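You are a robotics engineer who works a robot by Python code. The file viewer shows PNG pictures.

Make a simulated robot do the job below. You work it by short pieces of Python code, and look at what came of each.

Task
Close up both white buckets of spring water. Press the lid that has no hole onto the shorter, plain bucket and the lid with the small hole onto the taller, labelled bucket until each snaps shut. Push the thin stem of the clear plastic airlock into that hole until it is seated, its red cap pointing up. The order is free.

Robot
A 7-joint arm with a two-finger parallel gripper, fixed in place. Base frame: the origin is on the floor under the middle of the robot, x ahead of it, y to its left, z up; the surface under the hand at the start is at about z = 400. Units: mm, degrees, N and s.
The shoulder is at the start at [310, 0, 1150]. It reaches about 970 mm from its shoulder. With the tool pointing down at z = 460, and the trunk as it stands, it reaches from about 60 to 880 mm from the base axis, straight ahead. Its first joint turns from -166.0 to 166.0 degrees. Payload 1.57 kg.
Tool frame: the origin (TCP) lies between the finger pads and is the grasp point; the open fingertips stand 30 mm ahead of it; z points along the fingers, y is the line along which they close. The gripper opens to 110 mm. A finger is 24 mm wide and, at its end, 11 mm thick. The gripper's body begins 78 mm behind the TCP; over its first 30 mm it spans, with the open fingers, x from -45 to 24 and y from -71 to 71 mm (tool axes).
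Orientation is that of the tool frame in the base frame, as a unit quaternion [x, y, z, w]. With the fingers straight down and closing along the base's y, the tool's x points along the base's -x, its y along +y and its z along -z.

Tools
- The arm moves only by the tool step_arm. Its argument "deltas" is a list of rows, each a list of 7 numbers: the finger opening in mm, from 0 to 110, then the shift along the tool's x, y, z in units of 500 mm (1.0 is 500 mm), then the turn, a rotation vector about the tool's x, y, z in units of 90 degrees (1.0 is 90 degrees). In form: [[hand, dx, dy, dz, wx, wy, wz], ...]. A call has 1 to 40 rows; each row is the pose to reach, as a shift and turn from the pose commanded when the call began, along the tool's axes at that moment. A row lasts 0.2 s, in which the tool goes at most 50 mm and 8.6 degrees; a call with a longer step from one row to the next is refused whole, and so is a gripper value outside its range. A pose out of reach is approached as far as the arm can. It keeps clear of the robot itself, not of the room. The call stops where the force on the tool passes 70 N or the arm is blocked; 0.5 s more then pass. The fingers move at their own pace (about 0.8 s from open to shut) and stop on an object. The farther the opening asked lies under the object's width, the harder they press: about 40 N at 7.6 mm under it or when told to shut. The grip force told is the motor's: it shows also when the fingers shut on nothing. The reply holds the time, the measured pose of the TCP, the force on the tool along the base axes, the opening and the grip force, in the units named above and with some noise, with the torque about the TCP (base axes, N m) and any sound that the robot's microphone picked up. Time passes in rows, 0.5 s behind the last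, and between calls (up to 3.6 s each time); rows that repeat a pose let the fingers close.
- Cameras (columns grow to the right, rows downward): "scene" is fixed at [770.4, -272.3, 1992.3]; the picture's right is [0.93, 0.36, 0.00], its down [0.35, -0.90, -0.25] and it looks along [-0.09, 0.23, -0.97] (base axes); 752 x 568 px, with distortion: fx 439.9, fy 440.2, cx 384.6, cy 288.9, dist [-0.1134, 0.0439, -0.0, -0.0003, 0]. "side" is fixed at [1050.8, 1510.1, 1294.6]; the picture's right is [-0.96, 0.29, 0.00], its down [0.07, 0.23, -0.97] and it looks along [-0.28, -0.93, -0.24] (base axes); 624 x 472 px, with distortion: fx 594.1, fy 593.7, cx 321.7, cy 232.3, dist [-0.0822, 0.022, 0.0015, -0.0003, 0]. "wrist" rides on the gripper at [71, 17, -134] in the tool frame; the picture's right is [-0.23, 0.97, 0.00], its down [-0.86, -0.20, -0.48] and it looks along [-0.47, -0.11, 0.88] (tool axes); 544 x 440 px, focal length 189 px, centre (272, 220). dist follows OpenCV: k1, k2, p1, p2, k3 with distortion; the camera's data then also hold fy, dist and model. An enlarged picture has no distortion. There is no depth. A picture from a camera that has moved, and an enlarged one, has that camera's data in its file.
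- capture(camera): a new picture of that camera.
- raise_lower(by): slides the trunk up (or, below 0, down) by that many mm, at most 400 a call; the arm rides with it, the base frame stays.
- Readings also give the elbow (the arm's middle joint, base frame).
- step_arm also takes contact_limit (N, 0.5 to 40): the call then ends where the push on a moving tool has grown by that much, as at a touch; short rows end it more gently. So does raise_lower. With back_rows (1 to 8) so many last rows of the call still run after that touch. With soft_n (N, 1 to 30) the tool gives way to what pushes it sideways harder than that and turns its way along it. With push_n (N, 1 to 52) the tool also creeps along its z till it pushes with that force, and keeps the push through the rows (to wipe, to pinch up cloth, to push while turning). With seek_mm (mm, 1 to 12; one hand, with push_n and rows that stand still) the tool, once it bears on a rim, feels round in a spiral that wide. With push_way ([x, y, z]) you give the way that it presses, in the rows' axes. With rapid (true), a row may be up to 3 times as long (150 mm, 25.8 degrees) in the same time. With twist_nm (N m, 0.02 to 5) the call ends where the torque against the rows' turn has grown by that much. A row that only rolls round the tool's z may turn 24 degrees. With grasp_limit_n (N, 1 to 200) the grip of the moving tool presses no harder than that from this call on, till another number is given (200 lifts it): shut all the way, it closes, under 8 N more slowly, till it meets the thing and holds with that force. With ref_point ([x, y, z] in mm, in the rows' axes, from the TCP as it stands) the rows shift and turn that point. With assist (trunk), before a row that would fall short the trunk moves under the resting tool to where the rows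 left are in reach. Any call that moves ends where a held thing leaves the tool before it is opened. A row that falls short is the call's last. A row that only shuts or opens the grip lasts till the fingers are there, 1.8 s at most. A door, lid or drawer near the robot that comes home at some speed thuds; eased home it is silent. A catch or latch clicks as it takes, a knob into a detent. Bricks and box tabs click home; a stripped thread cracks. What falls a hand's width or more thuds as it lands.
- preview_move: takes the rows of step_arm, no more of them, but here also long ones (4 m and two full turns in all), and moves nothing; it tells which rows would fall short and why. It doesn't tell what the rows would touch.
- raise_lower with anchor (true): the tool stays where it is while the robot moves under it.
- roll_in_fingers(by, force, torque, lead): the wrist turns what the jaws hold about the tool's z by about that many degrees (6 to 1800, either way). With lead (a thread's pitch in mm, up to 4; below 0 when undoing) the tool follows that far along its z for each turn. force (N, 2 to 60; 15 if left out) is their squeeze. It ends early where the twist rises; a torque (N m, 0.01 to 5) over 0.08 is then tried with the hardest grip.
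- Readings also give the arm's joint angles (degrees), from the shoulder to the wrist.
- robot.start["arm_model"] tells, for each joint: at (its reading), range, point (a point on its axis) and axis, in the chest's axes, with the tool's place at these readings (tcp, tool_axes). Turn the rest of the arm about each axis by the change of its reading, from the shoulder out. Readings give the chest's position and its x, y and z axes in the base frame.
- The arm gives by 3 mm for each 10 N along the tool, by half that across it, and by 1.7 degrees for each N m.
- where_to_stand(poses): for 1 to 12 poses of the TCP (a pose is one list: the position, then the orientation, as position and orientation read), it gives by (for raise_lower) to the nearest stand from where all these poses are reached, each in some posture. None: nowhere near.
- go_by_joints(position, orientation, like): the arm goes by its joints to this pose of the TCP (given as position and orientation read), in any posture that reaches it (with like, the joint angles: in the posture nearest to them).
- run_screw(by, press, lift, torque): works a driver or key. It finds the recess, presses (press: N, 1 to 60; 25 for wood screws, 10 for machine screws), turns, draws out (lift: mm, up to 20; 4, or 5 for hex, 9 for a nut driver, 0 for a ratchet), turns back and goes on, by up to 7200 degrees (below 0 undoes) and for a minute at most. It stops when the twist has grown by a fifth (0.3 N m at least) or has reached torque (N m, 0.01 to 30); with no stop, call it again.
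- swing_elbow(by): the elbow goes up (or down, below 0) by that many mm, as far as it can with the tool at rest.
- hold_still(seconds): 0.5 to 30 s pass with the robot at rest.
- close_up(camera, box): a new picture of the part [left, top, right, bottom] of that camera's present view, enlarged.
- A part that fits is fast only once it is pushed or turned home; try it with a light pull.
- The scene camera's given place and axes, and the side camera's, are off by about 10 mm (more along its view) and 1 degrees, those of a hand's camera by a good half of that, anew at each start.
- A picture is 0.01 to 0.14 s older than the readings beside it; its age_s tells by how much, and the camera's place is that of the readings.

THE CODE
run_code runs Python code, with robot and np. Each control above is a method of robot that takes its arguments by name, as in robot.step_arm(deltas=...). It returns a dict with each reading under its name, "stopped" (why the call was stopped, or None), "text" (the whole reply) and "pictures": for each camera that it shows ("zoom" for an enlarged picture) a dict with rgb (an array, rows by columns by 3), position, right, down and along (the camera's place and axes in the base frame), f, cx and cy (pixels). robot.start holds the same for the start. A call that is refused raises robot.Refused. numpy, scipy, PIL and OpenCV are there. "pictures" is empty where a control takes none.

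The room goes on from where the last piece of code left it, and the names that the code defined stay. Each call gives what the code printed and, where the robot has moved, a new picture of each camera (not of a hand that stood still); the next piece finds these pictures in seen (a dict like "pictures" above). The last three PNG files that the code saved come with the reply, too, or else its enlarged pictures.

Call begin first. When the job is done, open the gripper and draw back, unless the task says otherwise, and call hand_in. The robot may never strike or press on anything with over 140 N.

Request:
begin()

```text
The code runs in /workdir/runs/start0.
time_s: 0.0
position: [650.9, -243.6, 1160.2]
orientation: [-0.001, 1.0, 0.001, 0.0]
wrist_force: [-0.2, -0.5, 0.0]
wrist_torque: [-0.01, 0.03, 0.04]
finger_gap: 110.1
finger_force: 0.0
joint angles: [-14.0, 101.7, 58.7, 107.3, -112.5, -115.2, -101.7]
elbow: [674.8, 58.9, 1245.3]
trunk travel left (down, up): [-325.0, 285.0]
chest position: [310.4, -0.9, 1149.6]
chest axes: [[1.0, -0.0002, -0.0007], [0.0002, 1.0, 0.0], [0.0007, 0.0, 1.0]]
at 0 s; pictures: scene, wrist, side
```

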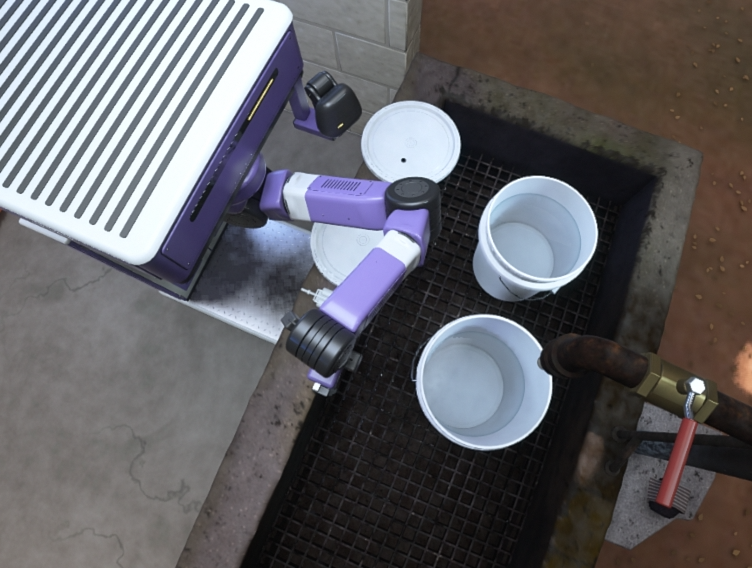

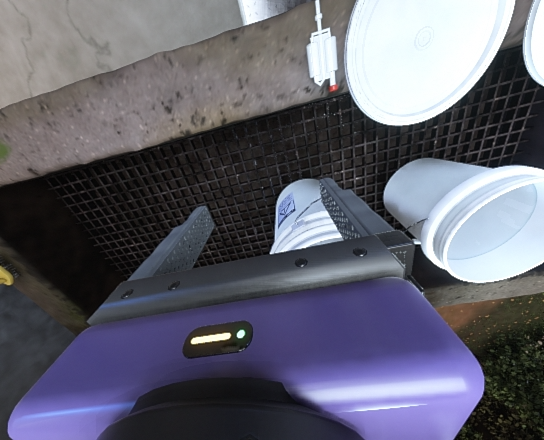

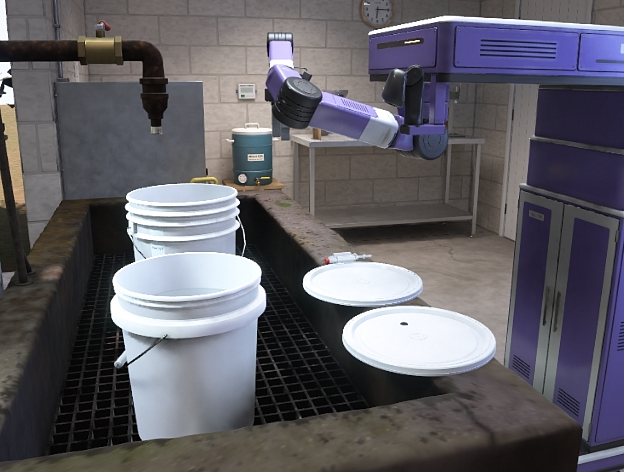

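```python
print({k:v for k,v in robot.start.items() if k not in ('pictures',)})
for k,p in robot.start['pictures'].items():
    print(k,{a:b for a,b in p.items() if a!='rgb'}, p['rgb'].shape)
z1=robot.close_up(camera='scene',box=[280,80,480,330])
z2=robot.close_up(camera='side',box=[280,220,520,400])
z3=robot.close_up(camera='side',box=[80,160,320,460])
print({a:b for a,b in z1['pictures']['zoom'].items() if a!='rgb'}, z1['pictures']['zoom']['rgb'].shape)
```

```text
{'stopped': None, 'text': 'time_s: 0.0\nposition: [650.9, -243.6, 1160.2]\norientation: [-0.001, 1.0, 0.001, 0.0]\nwrist_force: [-0.2, -0.5, 0.0]\nwrist_torque: [-0.01, 0.03, 0.04]\nfinger_gap: 110.1\nfinger_force: 0.0\njoint angles: [-14.0, 101.7, 58.7, 107.3, -112.5, -115.2, -101.7]\nelbow: [674.8, 58.9, 1245.3]\ntrunk travel left (down, up): [-325.0, 285.0]\nchest position: [310.4, -0.9, 1149.6]\nchest axes: [[1.0, -0.0002, -0.0007], [0.0002, 1.0, 0.0], [0.0007, 0.0, 1.0]]', 'time_s': 0.0, 'position': [650.9, -243.6, 1160.2], 'orientation': [-0.001, 1.0, 0.001, 0.0], 'wrist_force': [-0.2, -0.5, 0.0], 'wrist_torque': [-0.01, 0.03, 0.04], 'finger_gap': 110.1, 'finger_force': 0.0, 'joint angles': [-14.0, 101.7, 58.7, 107.3, -112.5, -115.2, -101.7], 'elbow': [674.8, 58.9, 1245.3], 'trunk travel left (down, up)': [-325.0, 285.0], 'chest position': [310.4, -0.9, 1149.6], 'chest axes': [[1.0, -0.0002, -0.0007], [0.0002, 1.0, 0.0], [0.0007, 0.0, 1.0]], 'arm_model': {'at': [-14.02, 101.74, 58.68, 107.33, -112.47, -115.17, -101.69], 'range': [[-164.0, 164.0], [-84.0, 124.0], [-147.0, 147.0], [2.0, 147.0], [-164.0, 164.0], [-115.0, 115.0], [-172.0, 172.0]], 'point': [[-0.8, 0.0, 101.0], [-0.8, 0.0, 1.0], [108.0, 27.1, 24.4], [365.6, 58.0, 98.2], [381.4, -39.0, 157.4], [339.1, -243.0, 255.3], [339.2, -243.0, 185.3]],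 'axis': [[0.0007, 0.0, -1.0], [0.2423, -0.9702, 0.0001], [0.9498, 0.2372, 0.2042], [0.2952, -0.4622, -0.8362], [-0.1836, -0.8864, 0.425], [-0.9793, 0.2026, -0.0005], [0.0006, 0.0001, -1.0]], 'slides': [False, False, False, False, False, False, False], 'tcp': [339.3, -243.0, 12.3], 'tool_axes': [[-1.0, -0.0001, -0.0006], [-0.0001, 1.0, 0.0001], [0.0006, 0.0001, -1.0]]}}
scene {'position': array([ 770.4, -272.3, 1992.3]), 'right': array([0.9331, 0.3595, 0.    ]), 'down': array([ 0.3481, -0.9035, -0.25  ]), 'along': array([-0.0899,  0.2333, -0.9683]), 'f': 439.9, 'cx': 384.6, 'cy': 288.9, 'fy': 440.2, 'dist': array([-0.1134,  0.0439, -0.    , -0.0003,  0.    ]), 'model': 'radial', 'age_s': 0.135} (568, 752, 3)
wrist {'position': array([ 578.8, -227.2, 1293.6]), 'right': array([2.272e-01, 9.738e-01, 1.000e-04]), 'down': array([ 0.8559, -0.1998,  0.4771]), 'along': array([ 0.4647, -0.1083, -0.8788]), 'f': 188.8, 'cx': 272.0, 'cy': 220.0, 'age_s': 0.115} (440, 544, 3)
side {'position': array([1050.8, 1510.1, 1294.6]), 'right': array([-0.9572,  0.2895,  0.    ]), 'down': array([ 0.0688,  0.2275, -0.9713]), 'along': array([-0.2812, -0.9297, -0.2377]), 'f': 594.1, 'cx': 321.7, 'cy': 232.3, 'fy': 593.7, 'dist': array([-0.0822,  0.022 ,  0.0015, -0.0003,  0.    ]), 'model': 'radial', 'age_s': 0.139} (472, 624, 3)
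{'position': array([ 770.4, -272.3, 1992.3]), 'right': array([0.9331, 0.3595, 0.    ]), 'down': array([ 0.3481, -0.9035, -0.25  ]), 'along': array([-0.0899,  0.2333, -0.9683]), 'f': 972.6, 'cx': 386.3, 'cy': 475.7, 'age_s': 0.135} (567, 752, 3)
at 0 s; pictures: 002_zoom.png, 003_zoom.png, 004_zoom.png
```

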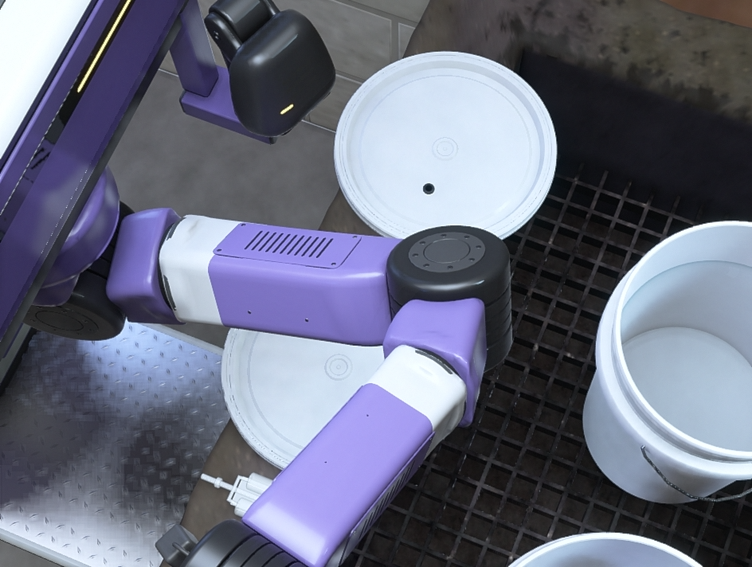

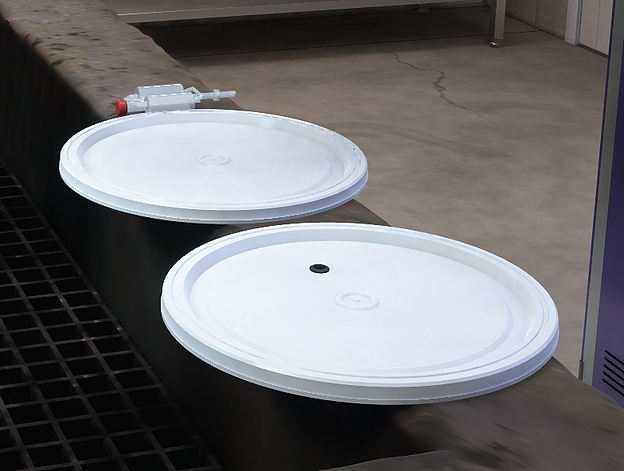

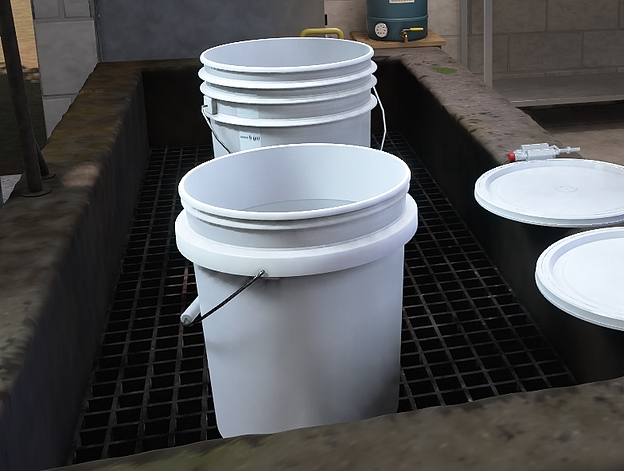

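```python
import cv2, numpy as np
from PIL import Image
from scipy.spatial.transform import Rotation as Rot
from scipy.optimize import least_squares
np.set_printoptions(precision=2,suppress=True,linewidth=150)
def camR(p): return np.array([p['right'],p['down'],p['along']],float)
def ray(p,uv):
    uv=np.atleast_2d(np.array(uv,float))
    fy=p.get('fy',p['f'])
    if p.get('dist') is not None:
        K=np.array([[p['f'],0,p['cx']],[0,fy,p['cy']],[0,0,1]])
        n=cv2.undistortPoints(uv.reshape(-1,1,2),K,np.array(p['dist'],float)).reshape(-1,2)
    else:
        n=np.c_[(uv[:,0]-p['cx'])/p['f'],(uv[:,1]-p['cy'])/fy]
    d=np.c_[n,np.ones(len(n))]@camR(p)
    return d/np.linalg.norm(d,axis=1)[:,None]
def proj(p,X):
    X=np.atleast_2d(np.array(X,float))
    c=(X-np.array(p['position']))@camR(p).T
    x=c[:,0]/c[:,2]; y=c[:,1]/c[:,2]
    if p.get('dist') is not None:
        k1,k2,p1,p2,k3=p['dist']; r2=x*x+y*y; s=1+k1*r2+k2*r2*r2+k3*r2**3
        x,y=x*s+2*p1*x*y+p2*(r2+2*x*x), y*s+p1*(r2+2*y*y)+2*p2*x*y
    return np.c_[p['f']*x+p['cx'],p.get('fy',p['f'])*y+p['cy']]
def onz(p,uv,z):
    d=ray(p,uv); o=np.array(p['position'],float)
    return o+d*((z-o[2])/d[:,2])[:,None]
def tri(*obs):
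    A=np.zeros((3,3));b=np.zeros(3);L=[]
    for p,uv in obs:
        d=ray(p,uv)[0];o=np.array(p['position'],float);M=np.eye(3)-np.outer(d,d);A+=M;b+=M@o;L.append((M,o))
    X=np.linalg.solve(A,b)
    return X,np.array([np.linalg.norm(M@(X-o)) for M,o in L])
Z1=z1['pictures']['zoom'];Z2=z2['pictures']['zoom'];Z3=z3['pictures']['zoom']
S0=robot.start['pictures']
print('hole',tri((Z1,(428.5,188.5)),(Z2,(319,268.5))))
print('hole lid c',tri((Z1,(444,148)),(Z2,(356,301))))
print('plain lid c',tri((Z1,(338,367)),(Z2,(212,160)),(S0['wrist'],(424,37))))
print('stem tip',tri((Z1,(202,477)),(Z2,(235,94))))
print('red cap',tri((S0['wrist'],(333,89)),(Z2,(119,108))))
def fitcircle(obs,x0):
    def res(x):
        r=[]
        for p,uv in obs:
            P=onz(p,uv,x[2]); r+=list(np.hypot(P[:,0]-x[0],P[:,1]-x[1])-x[3])
        return r
    s=least_squares(res,x0); return s.x,np.std(s.fun)
print('short',fitcircle([(S0['scene'],[(540,176),(598,232),(545,283),(486,224)]),(Z3,[(178,188),(410,176),(295,144),(295,217)])],[900,150,800,140]))
print('tall',fitcircle([(S0['scene'],[(484,314),(552,385),(484,450),(416,382)]),(Z3,[(200,56),(374,50),(288,37),(288,71)])],[900,-200,850,150]))
print('holelid',fitcircle([(Z1,[(334,150),(445,52),(557,150),(370,216)]),(Z2,[(161,292),(558,318),(330,223),(380,386)])],[550,350,700,150]))
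```

```text
hole (array([553.  , 422.86, 798.58]), array([14.89, 14.89]))
hole lid c (array([551.4 , 490.44, 797.61]), array([14.49, 14.49]))
plain lid c (array([524.73, 117.86, 790.5 ]), array([26.06,  9.44, 22.04]))
stem tip (array([432.24, -67.52, 805.63]), array([12.02, 12.02]))
red cap (array([555.27, -85.61, 797.76]), array([0.7, 0.7]))
short (array([989.08, 297.2 , 918.17, 155.82]), np.float64(10.534892548181983))
tall (array([ 955.35, -148.47, 1011.55,  157.76]), np.float64(12.525841516210145))
holelid (array([551.74, 490.57, 807.78, 152.62]), np.float64(10.78467050207846))
at 0 s; pictures: none, as the robot has not moved
```

```python
z4=robot.close_up(camera='scene',box=[500,290,752,480])
z5=robot.close_up(camera='side',box=[0,0,320,240])
Z4=z4['pictures']['zoom'];Z5=z5['pictures']['zoom']
print('spout tip',tri((S0['scene'],(546,366)),(S0['side'],(156,133))))
print('elbow pipe',tri((S0['scene'],(570,350)),(S0['side'],(148,52))))
print('valve',tri((S0['scene'],(696,386)),(S0['side'],(101,25))))
```

```text
spout tip (array([1020.48, -107.43, 1182.96]), array([6.13, 6.13]))
elbow pipe (array([1007.87, -112.63, 1381.74]), array([16.51, 16.51]))
valve (array([1133.69, -118.8 , 1452.93]), array([0.93, 0.93]))
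at 0 s; pictures: 005_zoom.png, 006_zoom.png
```

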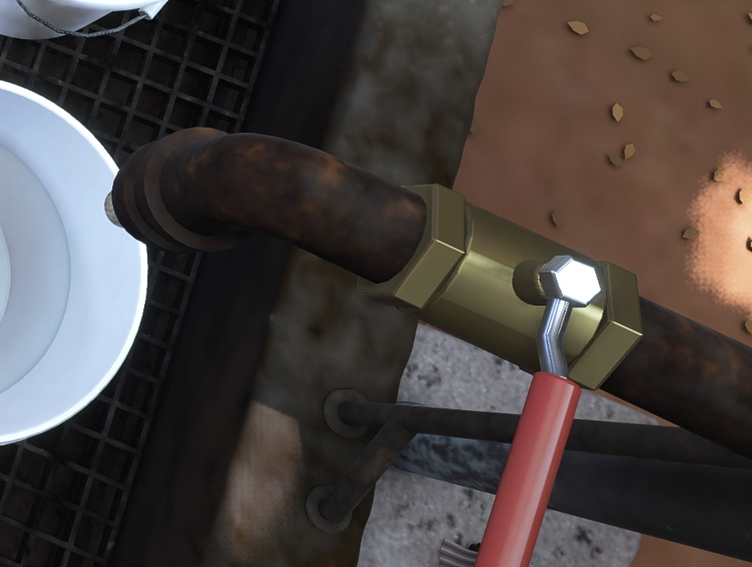

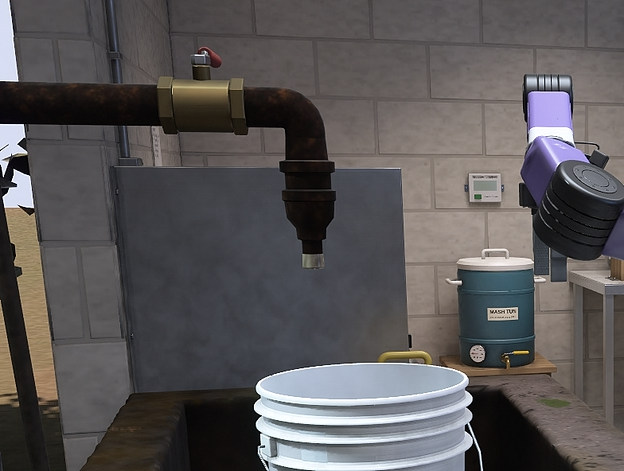

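```python
AM=robot.start['arm_model']
ST={'p':np.array(robot.start['position'],float),'R':Rot.from_quat(robot.start['orientation']),'g':110.0,'last':robot.start}
RD=Rot.from_matrix(np.array([[-1,0,0],[0,1,0],[0,0,-1.]]))
def meas(r): return np.array(r['position'],float),Rot.from_quat(r['orientation'])
def brief(r):
    p,R=meas(r)
    print('t',r['time_s'],'p',p,'z',R.as_matrix()[:,2].round(3).tolist(),'y',R.as_matrix()[:,1].round(3).tolist(),'F',r['wrist_force'],'T',r['wrist_torque'],'gap',r['finger_gap'],'ff',r['finger_force'],'\n   J',r['joint angles'],'el',r['elbow'],'ch',r['chest position'],'STOP:',r['stopped'])
    for l in r['text'].split('\n'):
        if not l.startswith(('time_s','position','orientation','wrist_force','wrist_torque','finger_gap','finger_force','joint angles','elbow','trunk travel','chest')): print('   >',l)
def row(p0,R0,p,R,g):
    d=R0.inv().apply(np.array(p,float)-p0)/500
    w=(R0.inv()*R).as_rotvec(degrees=True)/90
    return [float(g),*map(float,d),*map(float,w)]
def interp(p0,R0,p1,R1,step=35,ang=6):
    p1=np.array(p1,float)
    rv=(R0.inv()*R1).as_rotvec(degrees=True)
    n=max(1,int(np.ceil(max(np.linalg.norm(p1-p0)/step,np.linalg.norm(rv)/ang))))
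    return [(p0+(p1-p0)*i/n,R0*Rot.from_rotvec(rv*i/n,degrees=True)) for i in range(1,n+1)]
def sync(r):
    ST['p'],ST['R']=meas(r); ST['last']=r
def run(poses,g=None,quiet=False,**kw):
    if g is None: g=ST['g']
    r=None
    for i in range(0,len(poses),40):
        ch=poses[i:i+40]
        rows=[row(ST['p'],ST['R'],p,R,g) for p,R in ch]
        r=robot.step_arm(deltas=rows,**kw)
        ST['g']=g; ST['last']=r
        if r['stopped'] or any(k in kw for k in('push_n','soft_n')):
            sync(r); break
        ST['p'],ST['R']=np.array(ch[-1][0],float),ch[-1][1]
    if not quiet: brief(r)
    return r
def move(p=None,R=None,g=None,step=35,ang=6,hold=1,**kw):
    p=ST['p'] if p is None else np.array(p,float); R=ST['R'] if R is None else R
    ps=interp(ST['p'],ST['R'],p,R,step,ang)
    return run(ps+[ps[-1]]*hold,g,**kw)
def preview(p,R,n=10):
    ps=interp(ST['p'],ST['R'],p,R,60,12)
    r=robot.preview_move(deltas=[row(ST['p'],ST['R'],a,b,ST['g']) for a,b in ps])
    print(r['text']); return r
def fk(J,chest):
    pts=[np.array(x,float) for x in AM['point']]+[np.array(AM['tcp'],float)]
    axs=[np.array(x,float) for x in AM['axis']]
    T=np.array(AM['tool_axes'],float)
    for i in range(7):
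        Q=Rot.from_rotvec(axs[i]/np.linalg.norm(axs[i])*(J[i]-AM['at'][i]),degrees=True)
        for j in range(i+1,8): pts[j]=pts[i]+Q.apply(pts[j]-pts[i])
        for j in range(i+1,7): axs[j]=Q.apply(axs[j])
        T=Q.apply(T)
    return np.array(pts)+np.array(chest),T
print(fk(robot.start['joint angles'],robot.start['chest position']))
VIEWS=[]
def shot(box=None,cam='wrist'):
    if box is None:
        r=robot.capture(camera=cam); p=r['pictures'][cam]
    else:
        r=robot.close_up(camera=cam,box=[int(b) for b in box]); p=r['pictures']['zoom']
    p=dict(p); 
    rr=r if 'position' in r else ST['last']
    p['tp'],p['tR']=meas(rr); p['cam']=cam
    VIEWS.append(p); return p
def save(p,name,scale=1):
    im=Image.fromarray(np.asarray(p['rgb'] if isinstance(p,dict) else p).astype(np.uint8))
    if scale!=1: im=im.resize((int(im.width*scale),int(im.height*scale)),Image.LANCZOS)
    im.save(name)
preview([620,50,1100],RD)
r=robot.capture(camera='wrist'); print(r.keys())
```

```text
(array([[ 309.6 ,   -0.9 , 1250.6 ],
       [ 309.6 ,   -0.9 , 1150.6 ],
       [ 418.43,   26.17, 1173.92],
       [ 676.09,   56.98, 1247.53],
       [ 691.96,  -40.02, 1306.71],
       [ 649.8 , -244.02, 1404.65],
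       [ 649.8 , -243.98, 1334.65],
       [ 649.67, -243.87, 1161.65]]), array([[-1., -0.,  0.],
       [-0.,  1.,  0.],
       [-0.,  0., -1.]]))
would fall short: row 4, 5, 6 (row 4: the arm would meet the robot's body; short by 31.0 mm and 0.0 degrees; another posture of the arm reaches the last pose; with assist the robot looks for a place from which the rows are in reach)
dict_keys(['stopped', 'text', 'taken', 'pictures'])
at 0 s; pictures: scene, wrist, side
```

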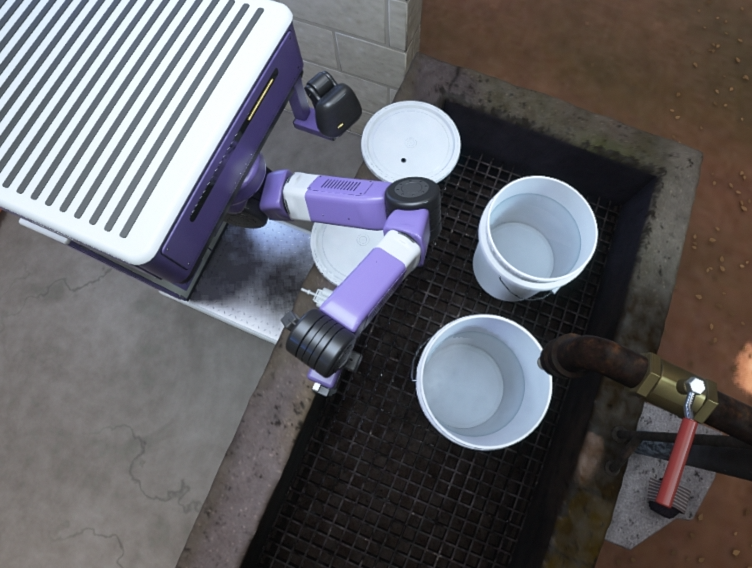

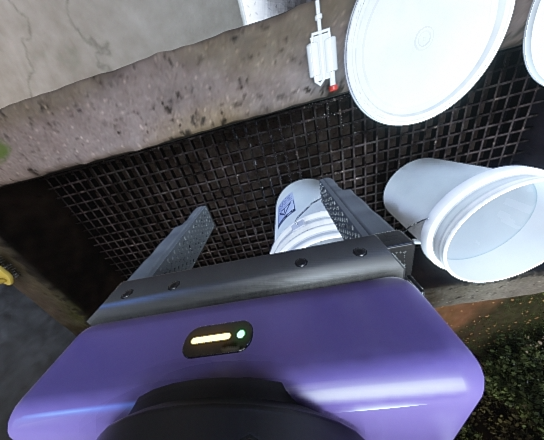

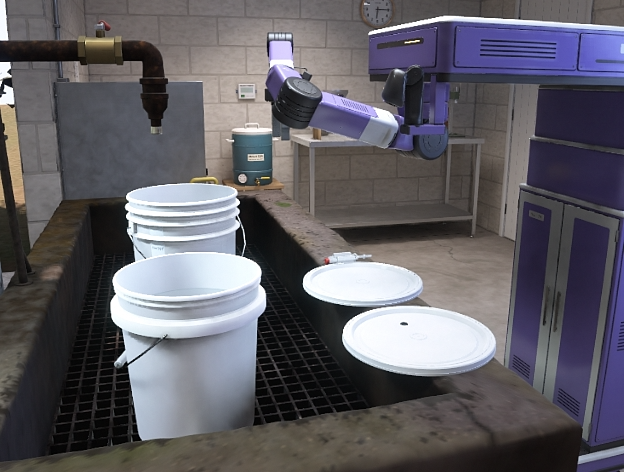

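```python
r=robot.raise_lower(by=200,anchor=True); brief(r); sync(r)
preview([620,50,1100],RD)
preview([560,-100,1000],RD)
preview([560,300,1050],RD)
```

```text
t 3.6 p [ 650.2 -242.9 1158.8] z [-0.002, 0.002, -1.0] y [-0.002, 1.0, 0.002] F [0.5, 0.5, 0.2] T [-0.01, 0.02, -0.01] gap 110.1 ff 0.0 
   J [-18.5, 84.1, 76.8, 121.3, -91.8, -104.3, -102.3] el [680.2, 85.7, 1321.2] ch [310.8, -0.1, 1348.9] STOP: None
every row is in reach
every row is in reach
every row is in reach
at 4 s; pictures: scene, wrist, side
```

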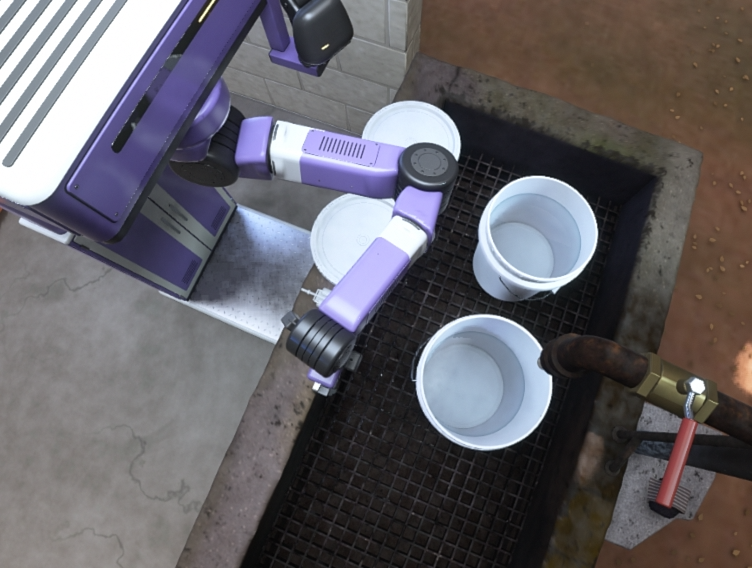

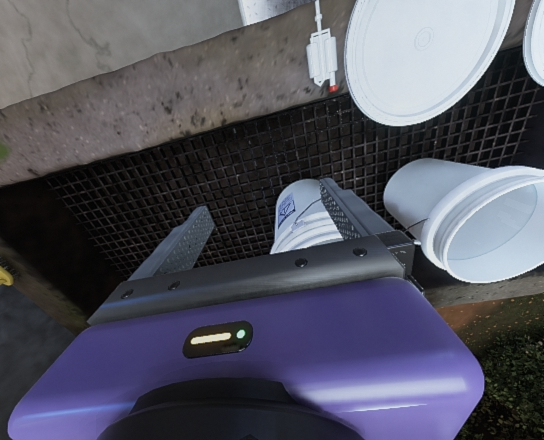

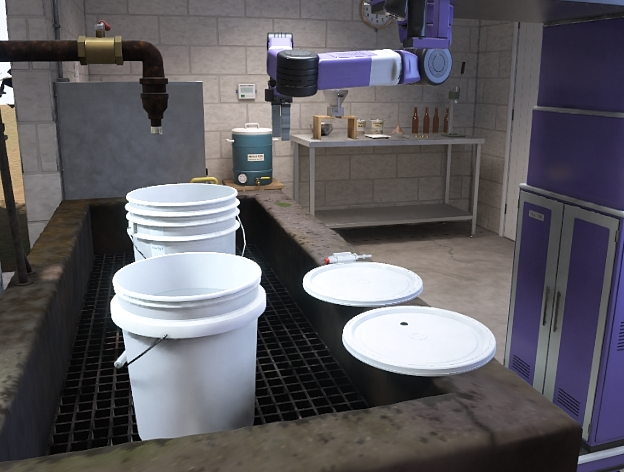

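```python
def keep():
    p=shot(); return p
W=[]
W.append(shot())
move([540,-130,1000],RD); W.append(shot()); save(W[-1],'a.png',1.5)
move([540,100,1020],RD); W.append(shot()); save(W[-1],'b.png',1.5)
move([540,330,1050],RD); W.append(shot()); save(W[-1],'c.png',1.5)
for p in W: print(p['tp'],p['position'],p['tR'].inv().apply(p['position']-p['tp']),p['tR'].inv().apply(p['along']).round(4).tolist())
```

```text
t 6.1 p [ 539.9 -130.6 1004.5] z [-0.002, 0.002, -1.0] y [-0.002, 1.0, 0.002] F [-0.5, -0.1, -0.4] T [0.02, -0.02, -0.01] gap 110.1 ff 0.0 
   J [-37.9, 77.6, 107.1, 146.6, -69.1, -91.2, -110.3] el [622.9, 200.3, 1255.3] ch [310.4, -0.3, 1345.2] STOP: None
   > joints allow a turn about the tool's z of: [290.0, -70.0]
t 6.7 p [ 542.1 -125.2 1002.7] z [-0.002, 0.002, -1.0] y [-0.002, 1.0, 0.002] F [-0.3, 0.4, 1.3] T [0.01, 0.02, 0.02] gap 110.1 ff 0.0 
   J [-39.0, 77.8, 108.4, 146.5, -68.1, -90.4, -109.4] el [621.0, 205.7, 1257.4] ch [311.5, 0.5, 1352.1] STOP: None
   > out of reach, approached as far as the arm can: row 1 (row 1: joint 4 at its end (1 is at the shoulder); short by 28.0 mm and 0.0 degrees)
   > joints allow a turn about the tool's z of: [290.0, -70.0]
t 7.1 p [ 541.3 -123.1 1003.6] z [-0.002, -0.0, -1.0] y [-0.002, 1.0, 0.0] F [-0.1, -0.6, 0.8] T [-0.01, -0.03, 0.0] gap 110.1 ff 0.1 
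   J [-39.7, 77.9, 108.6, 146.7, -68.0, -90.2, -109.0] el [619.3, 208.4, 1258.9] ch [311.5, 0.6, 1352.0] STOP: None
   > out of reach, approached as far as the arm can: row 1 (row 1: joint 4 at its end (1 is at the shoulder); short by 30.0 mm and 0.0 degrees)
   > joints allow a turn about the tool's z of: [290.0, -70.0]
[ 650.2 -242.9 1158.8] [ 579.1 -226.8 1293.5] [  71.34   16.51 -134.52] [-0.4659, -0.1122, 0.8777]
[ 539.9 -130.6 1004.5] [ 469.7 -114.5 1137.9] [  70.43   16.51 -133.23] [-0.467, -0.1124, 0.8771]
[ 542.1 -125.2 1002.7] [ 471.4 -110.3 1138.1] [  70.94   15.31 -135.23] [-0.4668, -0.1124, 0.8771]
[ 541.3 -123.1 1003.6] [ 471.4 -107.  1139.1] [  70.14   16.24 -135.36] [-0.4655, -0.1095, 0.8782]
at 7 s; pictures: scene, wrist, side, a.png, b.png, c.png
```

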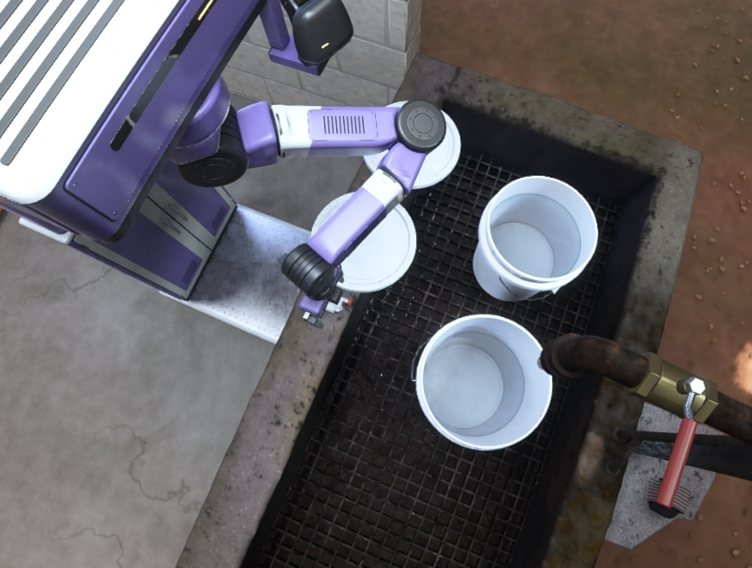

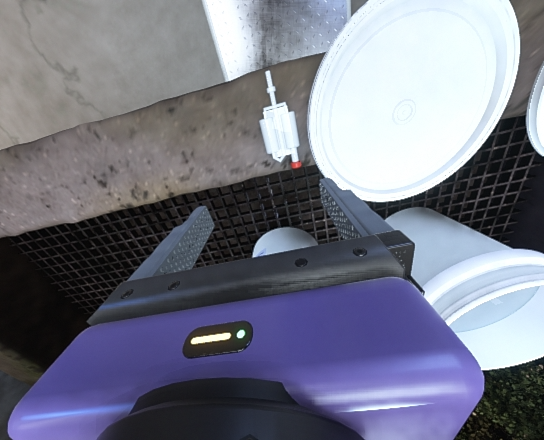

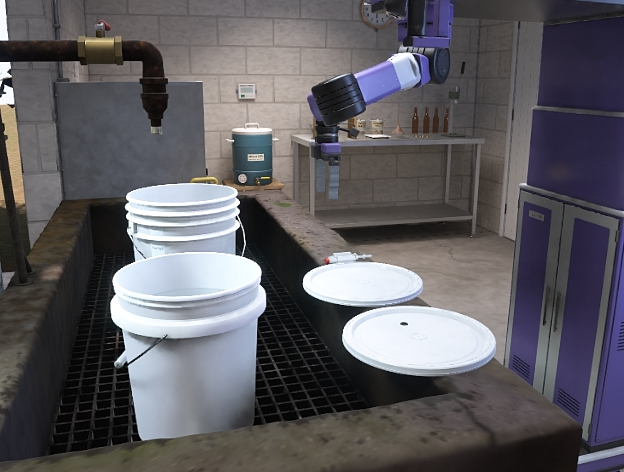

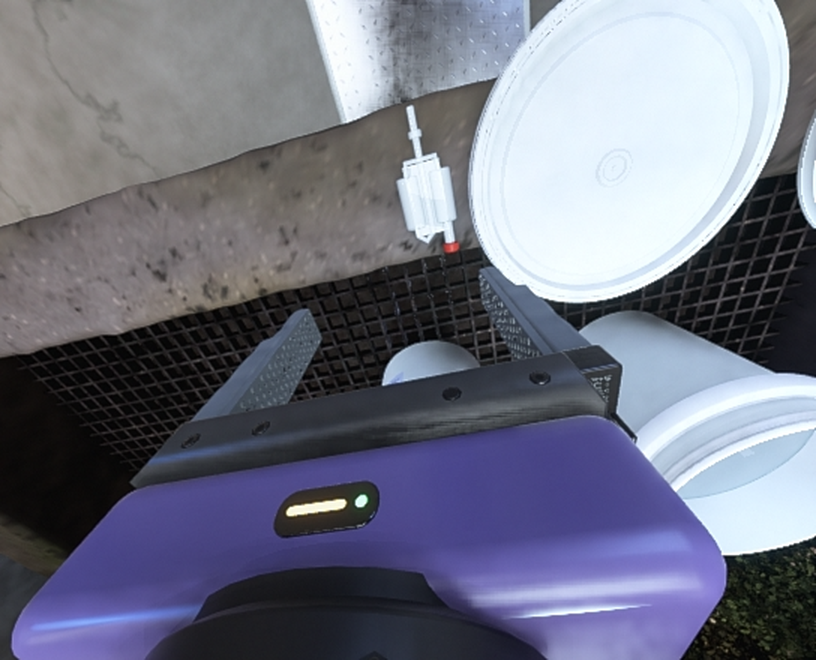

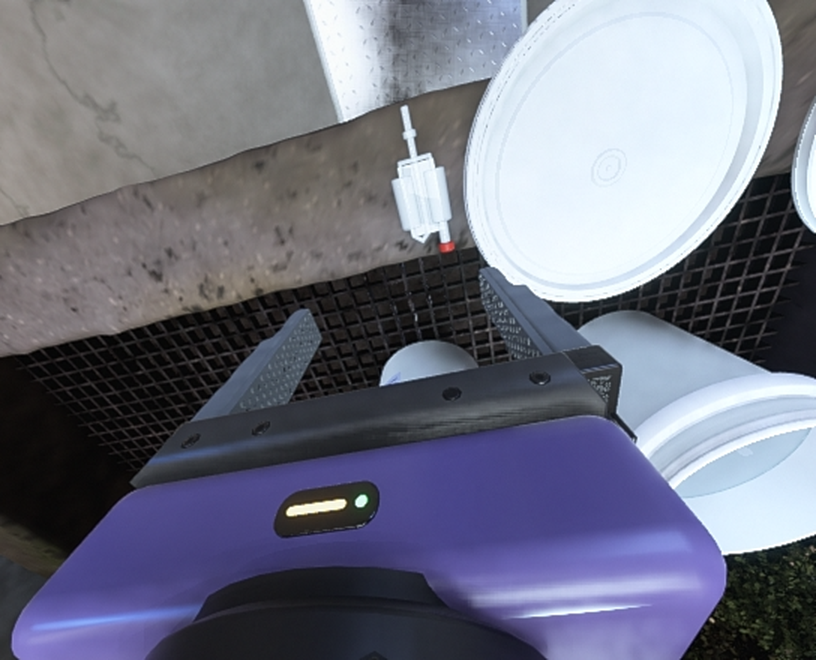

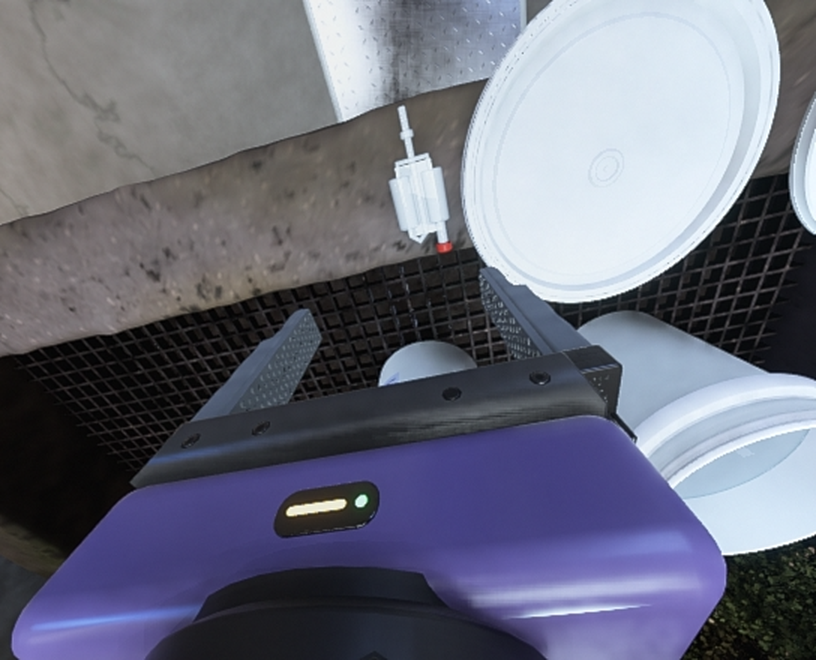

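```python
class Short(Exception): pass
def run(poses,g=None,quiet=False,**kw):
    if g is None: g=ST['g']
    r=None
    for i in range(0,len(poses),40):
        ch=poses[i:i+40]
        rows=[row(ST['p'],ST['R'],p,R,g) for p,R in ch]
        r=robot.step_arm(deltas=rows,**kw)
        ST['g']=g; ST['last']=r
        if 'out of reach' in r['text']:
            sync(r); brief(r); raise Short('fell short')
        if r['stopped'] or any(k in kw for k in('push_n','soft_n')):
            sync(r)
            if r['stopped'] and not any(k in kw for k in('push_n','soft_n','contact_limit','twist_nm')):
                brief(r); raise Short('stopped')
            break
        ST['p'],ST['R']=np.array(ch[-1][0],float),ch[-1][1]
    if not quiet: brief(r)
    return r
sync(ST['last'])
r=robot.raise_lower(by=70,anchor=True); brief(r); sync(r)
move([520,-90,930],RD)
W.append(shot())
print(proj(W[-1],[[432,-67,800],[555,-85,800]]))
a=shot([200,40,400,220]); save(a,'a.png',1.5)
```

```text
t 8.9 p [ 541.8 -123.2 1003.6] z [-0.002, 0.002, -1.0] y [-0.002, 1.0, 0.002] F [0.4, -0.2, 0.3] T [-0.01, -0.04, -0.01] gap 110.1 ff 0.0 
   J [-40.5, 73.5, 119.0, 141.4, -57.3, -86.1, -106.3] el [606.5, 211.0, 1289.8] ch [311.1, 0.2, 1416.2] STOP: None
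t 10.0 p [519.6 -88.7 931.1] z [-0.0, 0.002, -1.0] y [-0.002, 1.0, 0.002] F [0.1, -0.3, -0.4] T [-0.02, -0.02, 0.01] gap 110.1 ff 0.0 
   J [-46.6, 69.9, 133.4, 137.7, -43.9, -79.5, -103.6] el [569.2, 233.3, 1265.2] ch [312.0, 0.9, 1416.7] STOP: None
   > joints allow a turn about the tool's z of: [300.0, -120.0]
[[275.1  100.01]
 [281.37 197.7 ]]
at 10 s; pictures: scene, wrist, side, a.png
```

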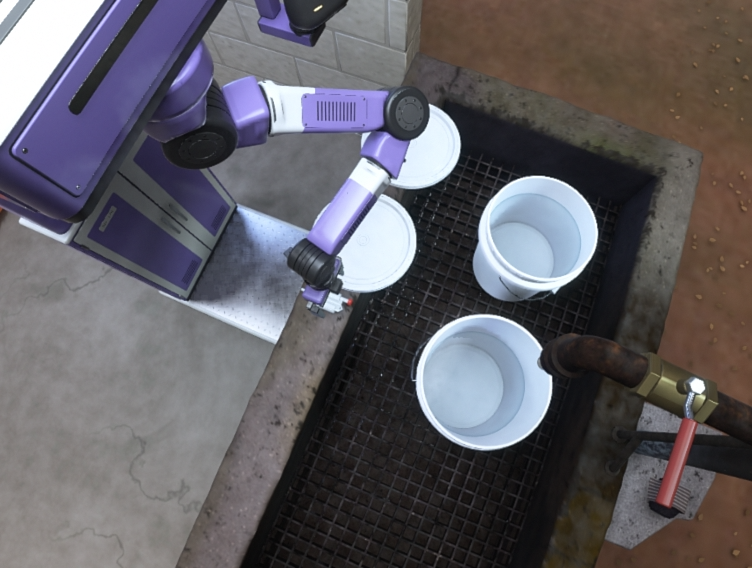

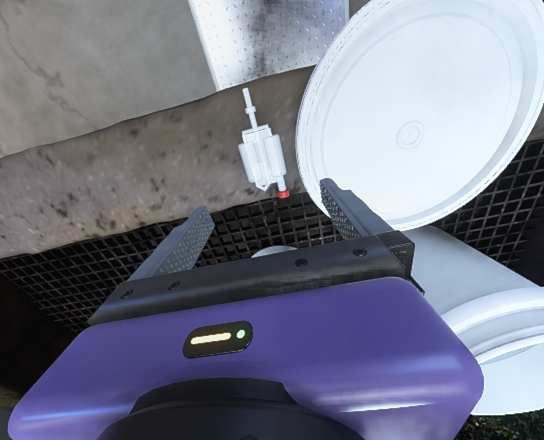

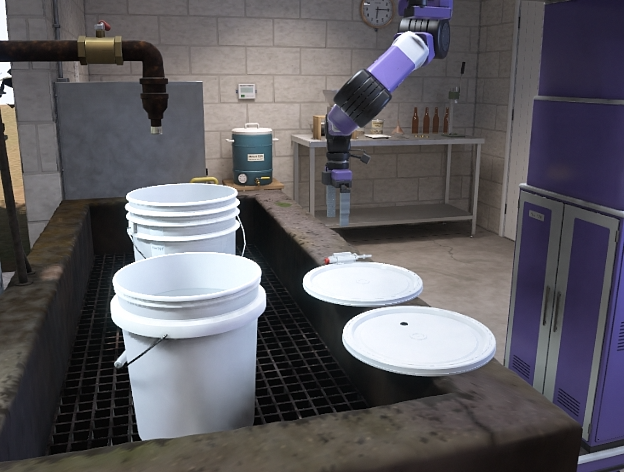

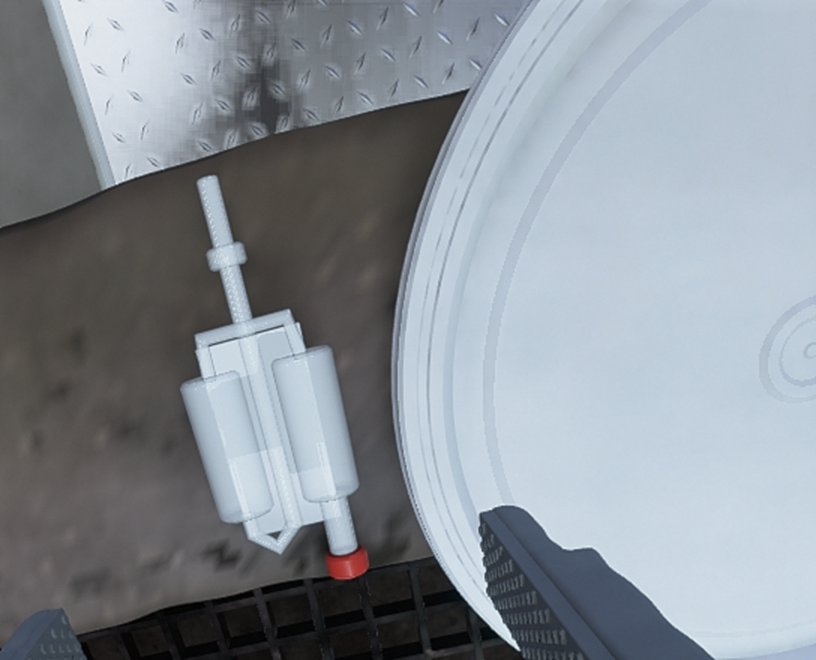

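```python
import datetime; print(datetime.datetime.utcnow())
def yawR(a,tilt=0,roll=0):
    # yaw about base z; tilt about tool y; roll about tool x
    return Rot.from_euler('z',a,degrees=True)*RD*Rot.from_euler('yx',[tilt,roll],degrees=True)
CAL=[]
def calshot():
    CAL.append([shot([0,0,272,220]),shot([136,20,408,240]),shot([272,0,544,220]),shot()])
calshot()
for p,a in [([560,-60,930],40),([580,-40,920],-45),([570,20,930],-90),([560,100,930],-130),([580,130,950],-90),([600,150,950],0)]:
    move(p,yawR(a)); calshot()
im=np.vstack([np.hstack([c[3]['rgb'] for c in CAL[1:4]]),np.hstack([c[3]['rgb'] for c in CAL[4:7]])]); save(im,'a.png')
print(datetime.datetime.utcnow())
```

```text
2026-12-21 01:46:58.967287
t 11.9 p [561.3 -58.7 930. ] z [-0.003, -0.003, -1.0] y [-0.64, 0.769, -0.001] F [-0.2, -0.5, 0.5] T [-0.02, 0.0, -0.01] gap 110.1 ff 0.0 
   J [-58.9, 65.0, 127.6, 133.6, -46.4, -83.5, -125.6] el [507.6, 275.2, 1235.8] ch [310.6, 0.7, 1418.5] STOP: None
   > joints allow a turn about the tool's z of: [330.0, -90.0]
t 15.4 p [580.6 -39.2 920.4] z [-0.003, -0.003, -1.0] y [0.711, 0.704, -0.004] F [0.6, 0.1, -0.5] T [0.0, -0.02, -0.02] gap 110.1 ff 0.1 
   J [-44.7, 83.7, 137.0, 130.3, -50.9, -61.0, -53.5] el [596.6, 244.2, 1349.1] ch [310.8, 0.1, 1417.0] STOP: None
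   > joints allow a turn about the tool's z of: [240.0, -180.0]
t 17.3 p [571.5  22.  930.1] z [-0.006, -0.006, -1.0] y [1.0, -0.003, -0.006] F [0.2, 0.5, 1.0] T [-0.03, 0.02, 0.01] gap 110.1 ff 0.0 
   J [-57.1, 85.7, 138.1, 133.0, -50.2, -60.3, 1.7] el [540.0, 303.8, 1363.4] ch [311.3, 1.7, 1418.3] STOP: None
   > joints allow a turn about the tool's z of: [0.0, -240.0]
t 19.2 p [561.3 102.3 932. ] z [0.002, -0.004, -1.0] y [0.765, -0.644, 0.004] F [0.1, 0.5, 1.1] T [0.0, 0.0, -0.03] gap 110.1 ff 0.0 
   J [-76.1, 84.3, 136.1, 132.3, -51.1, -62.2, 61.5] el [427.6, 360.8, 1351.3] ch [310.7, 1.1, 1417.4] STOP: None
   > joints allow a turn about the tool's z of: [0.0, -290.0]
t 21.5 p [580.7 130.5 948.5] z [-0.006, -0.003, -1.0] y [1.0, -0.003, -0.006] F [-0.6, -0.3, 0.6] T [0.0, 0.0, -0.03] gap 110.1 ff 0.0 
   J [-83.9, 80.6, 127.3, 130.0, -57.3, -69.3, 34.8] el [377.4, 366.7, 1331.8] ch [310.7, 1.2, 1417.4] STOP: None
   > joints allow a turn about the tool's z of: [20.0, -250.0]
t 24.9 p [600.3 150.5 950.2] z [-0.004, -0.004, -1.0] y [-0.0, 1.0, -0.004] F [0.1, -0.5, -0.3] T [0.0, -0.02, 0.0] gap 110.1 ff 0.1 
   J [-95.3, 62.0, 114.8, 125.9, -53.6, -88.7, -37.4] el [313.6, 332.2, 1226.2] ch [310.7, 1.1, 1417.4] STOP: None
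   > joints allow a turn about the tool's z of: [110.0, -160.0]
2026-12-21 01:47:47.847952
at 25 s; pictures: scene, wrist, side, a.png
```

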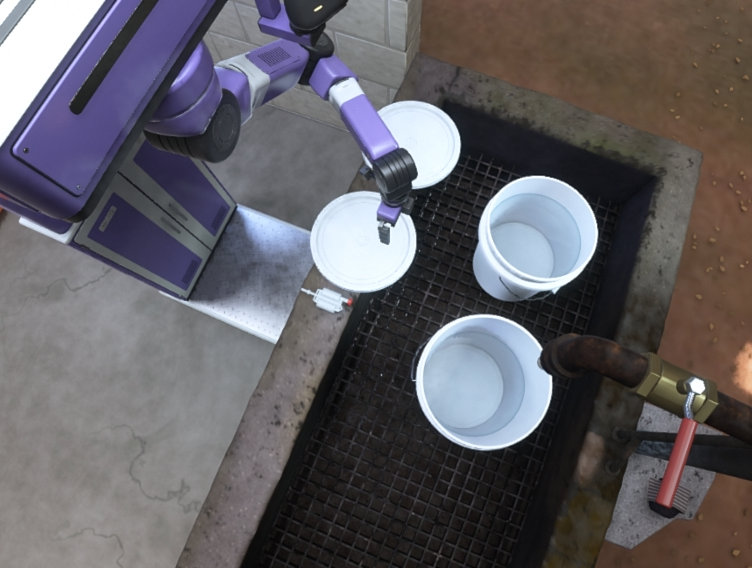

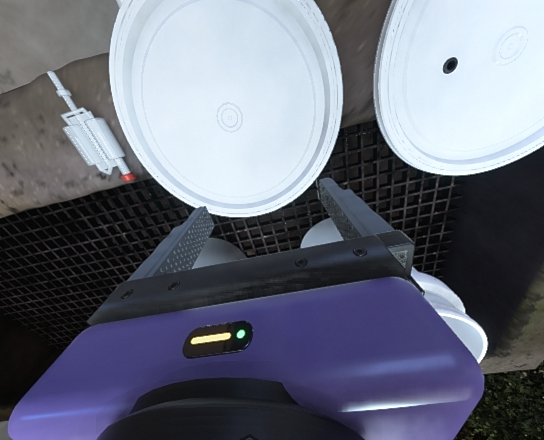

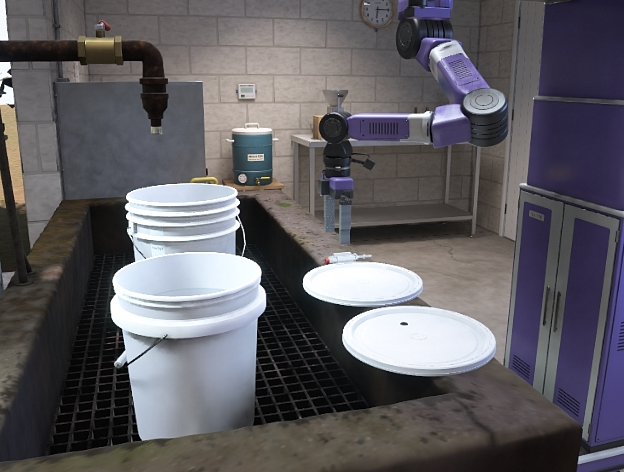

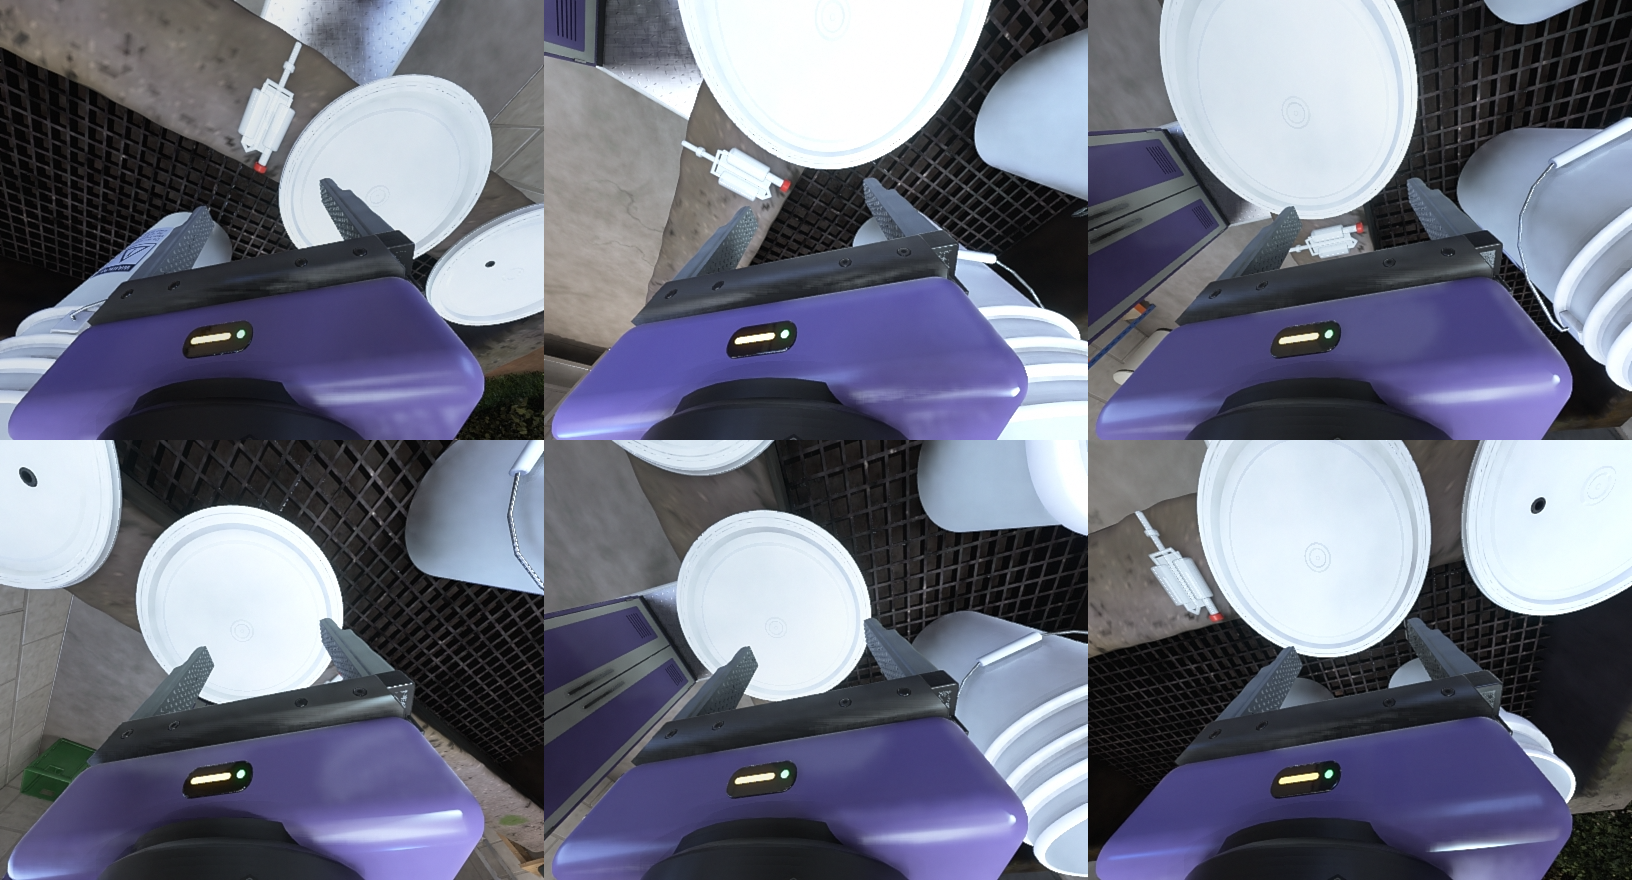

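```python
print(onz(S0['scene'],[(375,115),(400,95),(350,133)],0))
for p,R in [([600,400,950],yawR(0)),([560,380,930],yawR(-60)),([540,420,950],yawR(-120)),([600,420,1080],yawR(-60)),([800,330,1100],yawR(0,25))]:
    move(p,R); calshot()
im=np.vstack([np.hstack([c[3]['rgb'] for c in CAL[6:9]]),np.hstack([c[3]['rgb'] for c in CAL[9:12]])]); save(im,'a.png')
```

```text
[[ 195.31 1078.8     0.  ]
 [ 274.21 1247.51    0.  ]
 [ 113.98  928.16    0.  ]]
t 27.0 p [601.6 400.8 950.2] z [-0.004, -0.004, -1.0] y [0.002, 1.0, -0.004] F [1.1, 0.0, -1.2] T [0.05, 0.02, -0.06] gap 110.1 ff 0.0 
   J [-101.3, 70.2, 105.3, 94.5, -68.8, -77.4, 1.9] el [275.7, 357.8, 1281.3] ch [310.2, 0.9, 1421.4] STOP: None
   > joints allow a turn about the tool's z of: [170.0, -210.0]
t 29.4 p [560.9 380.2 929.3] z [-0.008, -0.002, -1.0] y [0.868, 0.496, -0.008] F [0.0, -1.2, 0.2] T [0.03, 0.0, -0.01] gap 110.1 ff 0.0 
   J [-104.6, 75.8, 115.8, 100.9, -69.8, -68.7, 56.7] el [253.2, 364.0, 1312.6] ch [310.1, 1.0, 1421.4] STOP: None
   > joints allow a turn about the tool's z of: [120.0, -270.0]
t 31.9 p [539.9 420.8 950. ] z [-0.004, -0.005, -1.0] y [0.862, -0.508, -0.001] F [0.3, 0.7, 0.0] T [0.02, -0.04, 0.03] gap 110.1 ff 0.1 
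   J [-104.7, 83.1, 119.0, 97.9, -78.1, -62.8, 122.6] el [247.6, 373.3, 1356.6] ch [310.1, 1.1, 1421.3] STOP: None
   > joints allow a turn about the tool's z of: [50.0, -330.0]
t 34.4 p [ 603.7  420.2 1079. ] z [-0.004, -0.002, -1.0] y [0.867, 0.498, -0.004] F [0.2, 0.6, -0.4] T [-0.02, -0.01, -0.02] gap 110.1 ff 0.1 
   J [-100.4, 89.9, 105.6, 100.1, -87.2, -74.8, 60.0] el [277.9, 381.0, 1416.6] ch [311.2, 1.5, 1425.0] STOP: None
   > joints allow a turn about the tool's z of: [110.0, -230.0]
t 37.4 p [ 801.9  329.  1098.6] z [-0.425, -0.004, -0.905] y [-0.001, 1.0, -0.004] F [0.1, 0.0, -0.2] T [-0.02, -0.04, 0.01] gap 110.1 ff 0.1 
   J [-52.1, 82.5, 94.9, 48.9, -86.4, -106.4, 2.8] el [571.7, 275.6, 1369.5] ch [310.4, 2.0, 1424.6] STOP: None
   > joints allow a turn about the tool's z of: [160.0, -170.0]
at 37 s; pictures: scene, wrist, side, a.png
```

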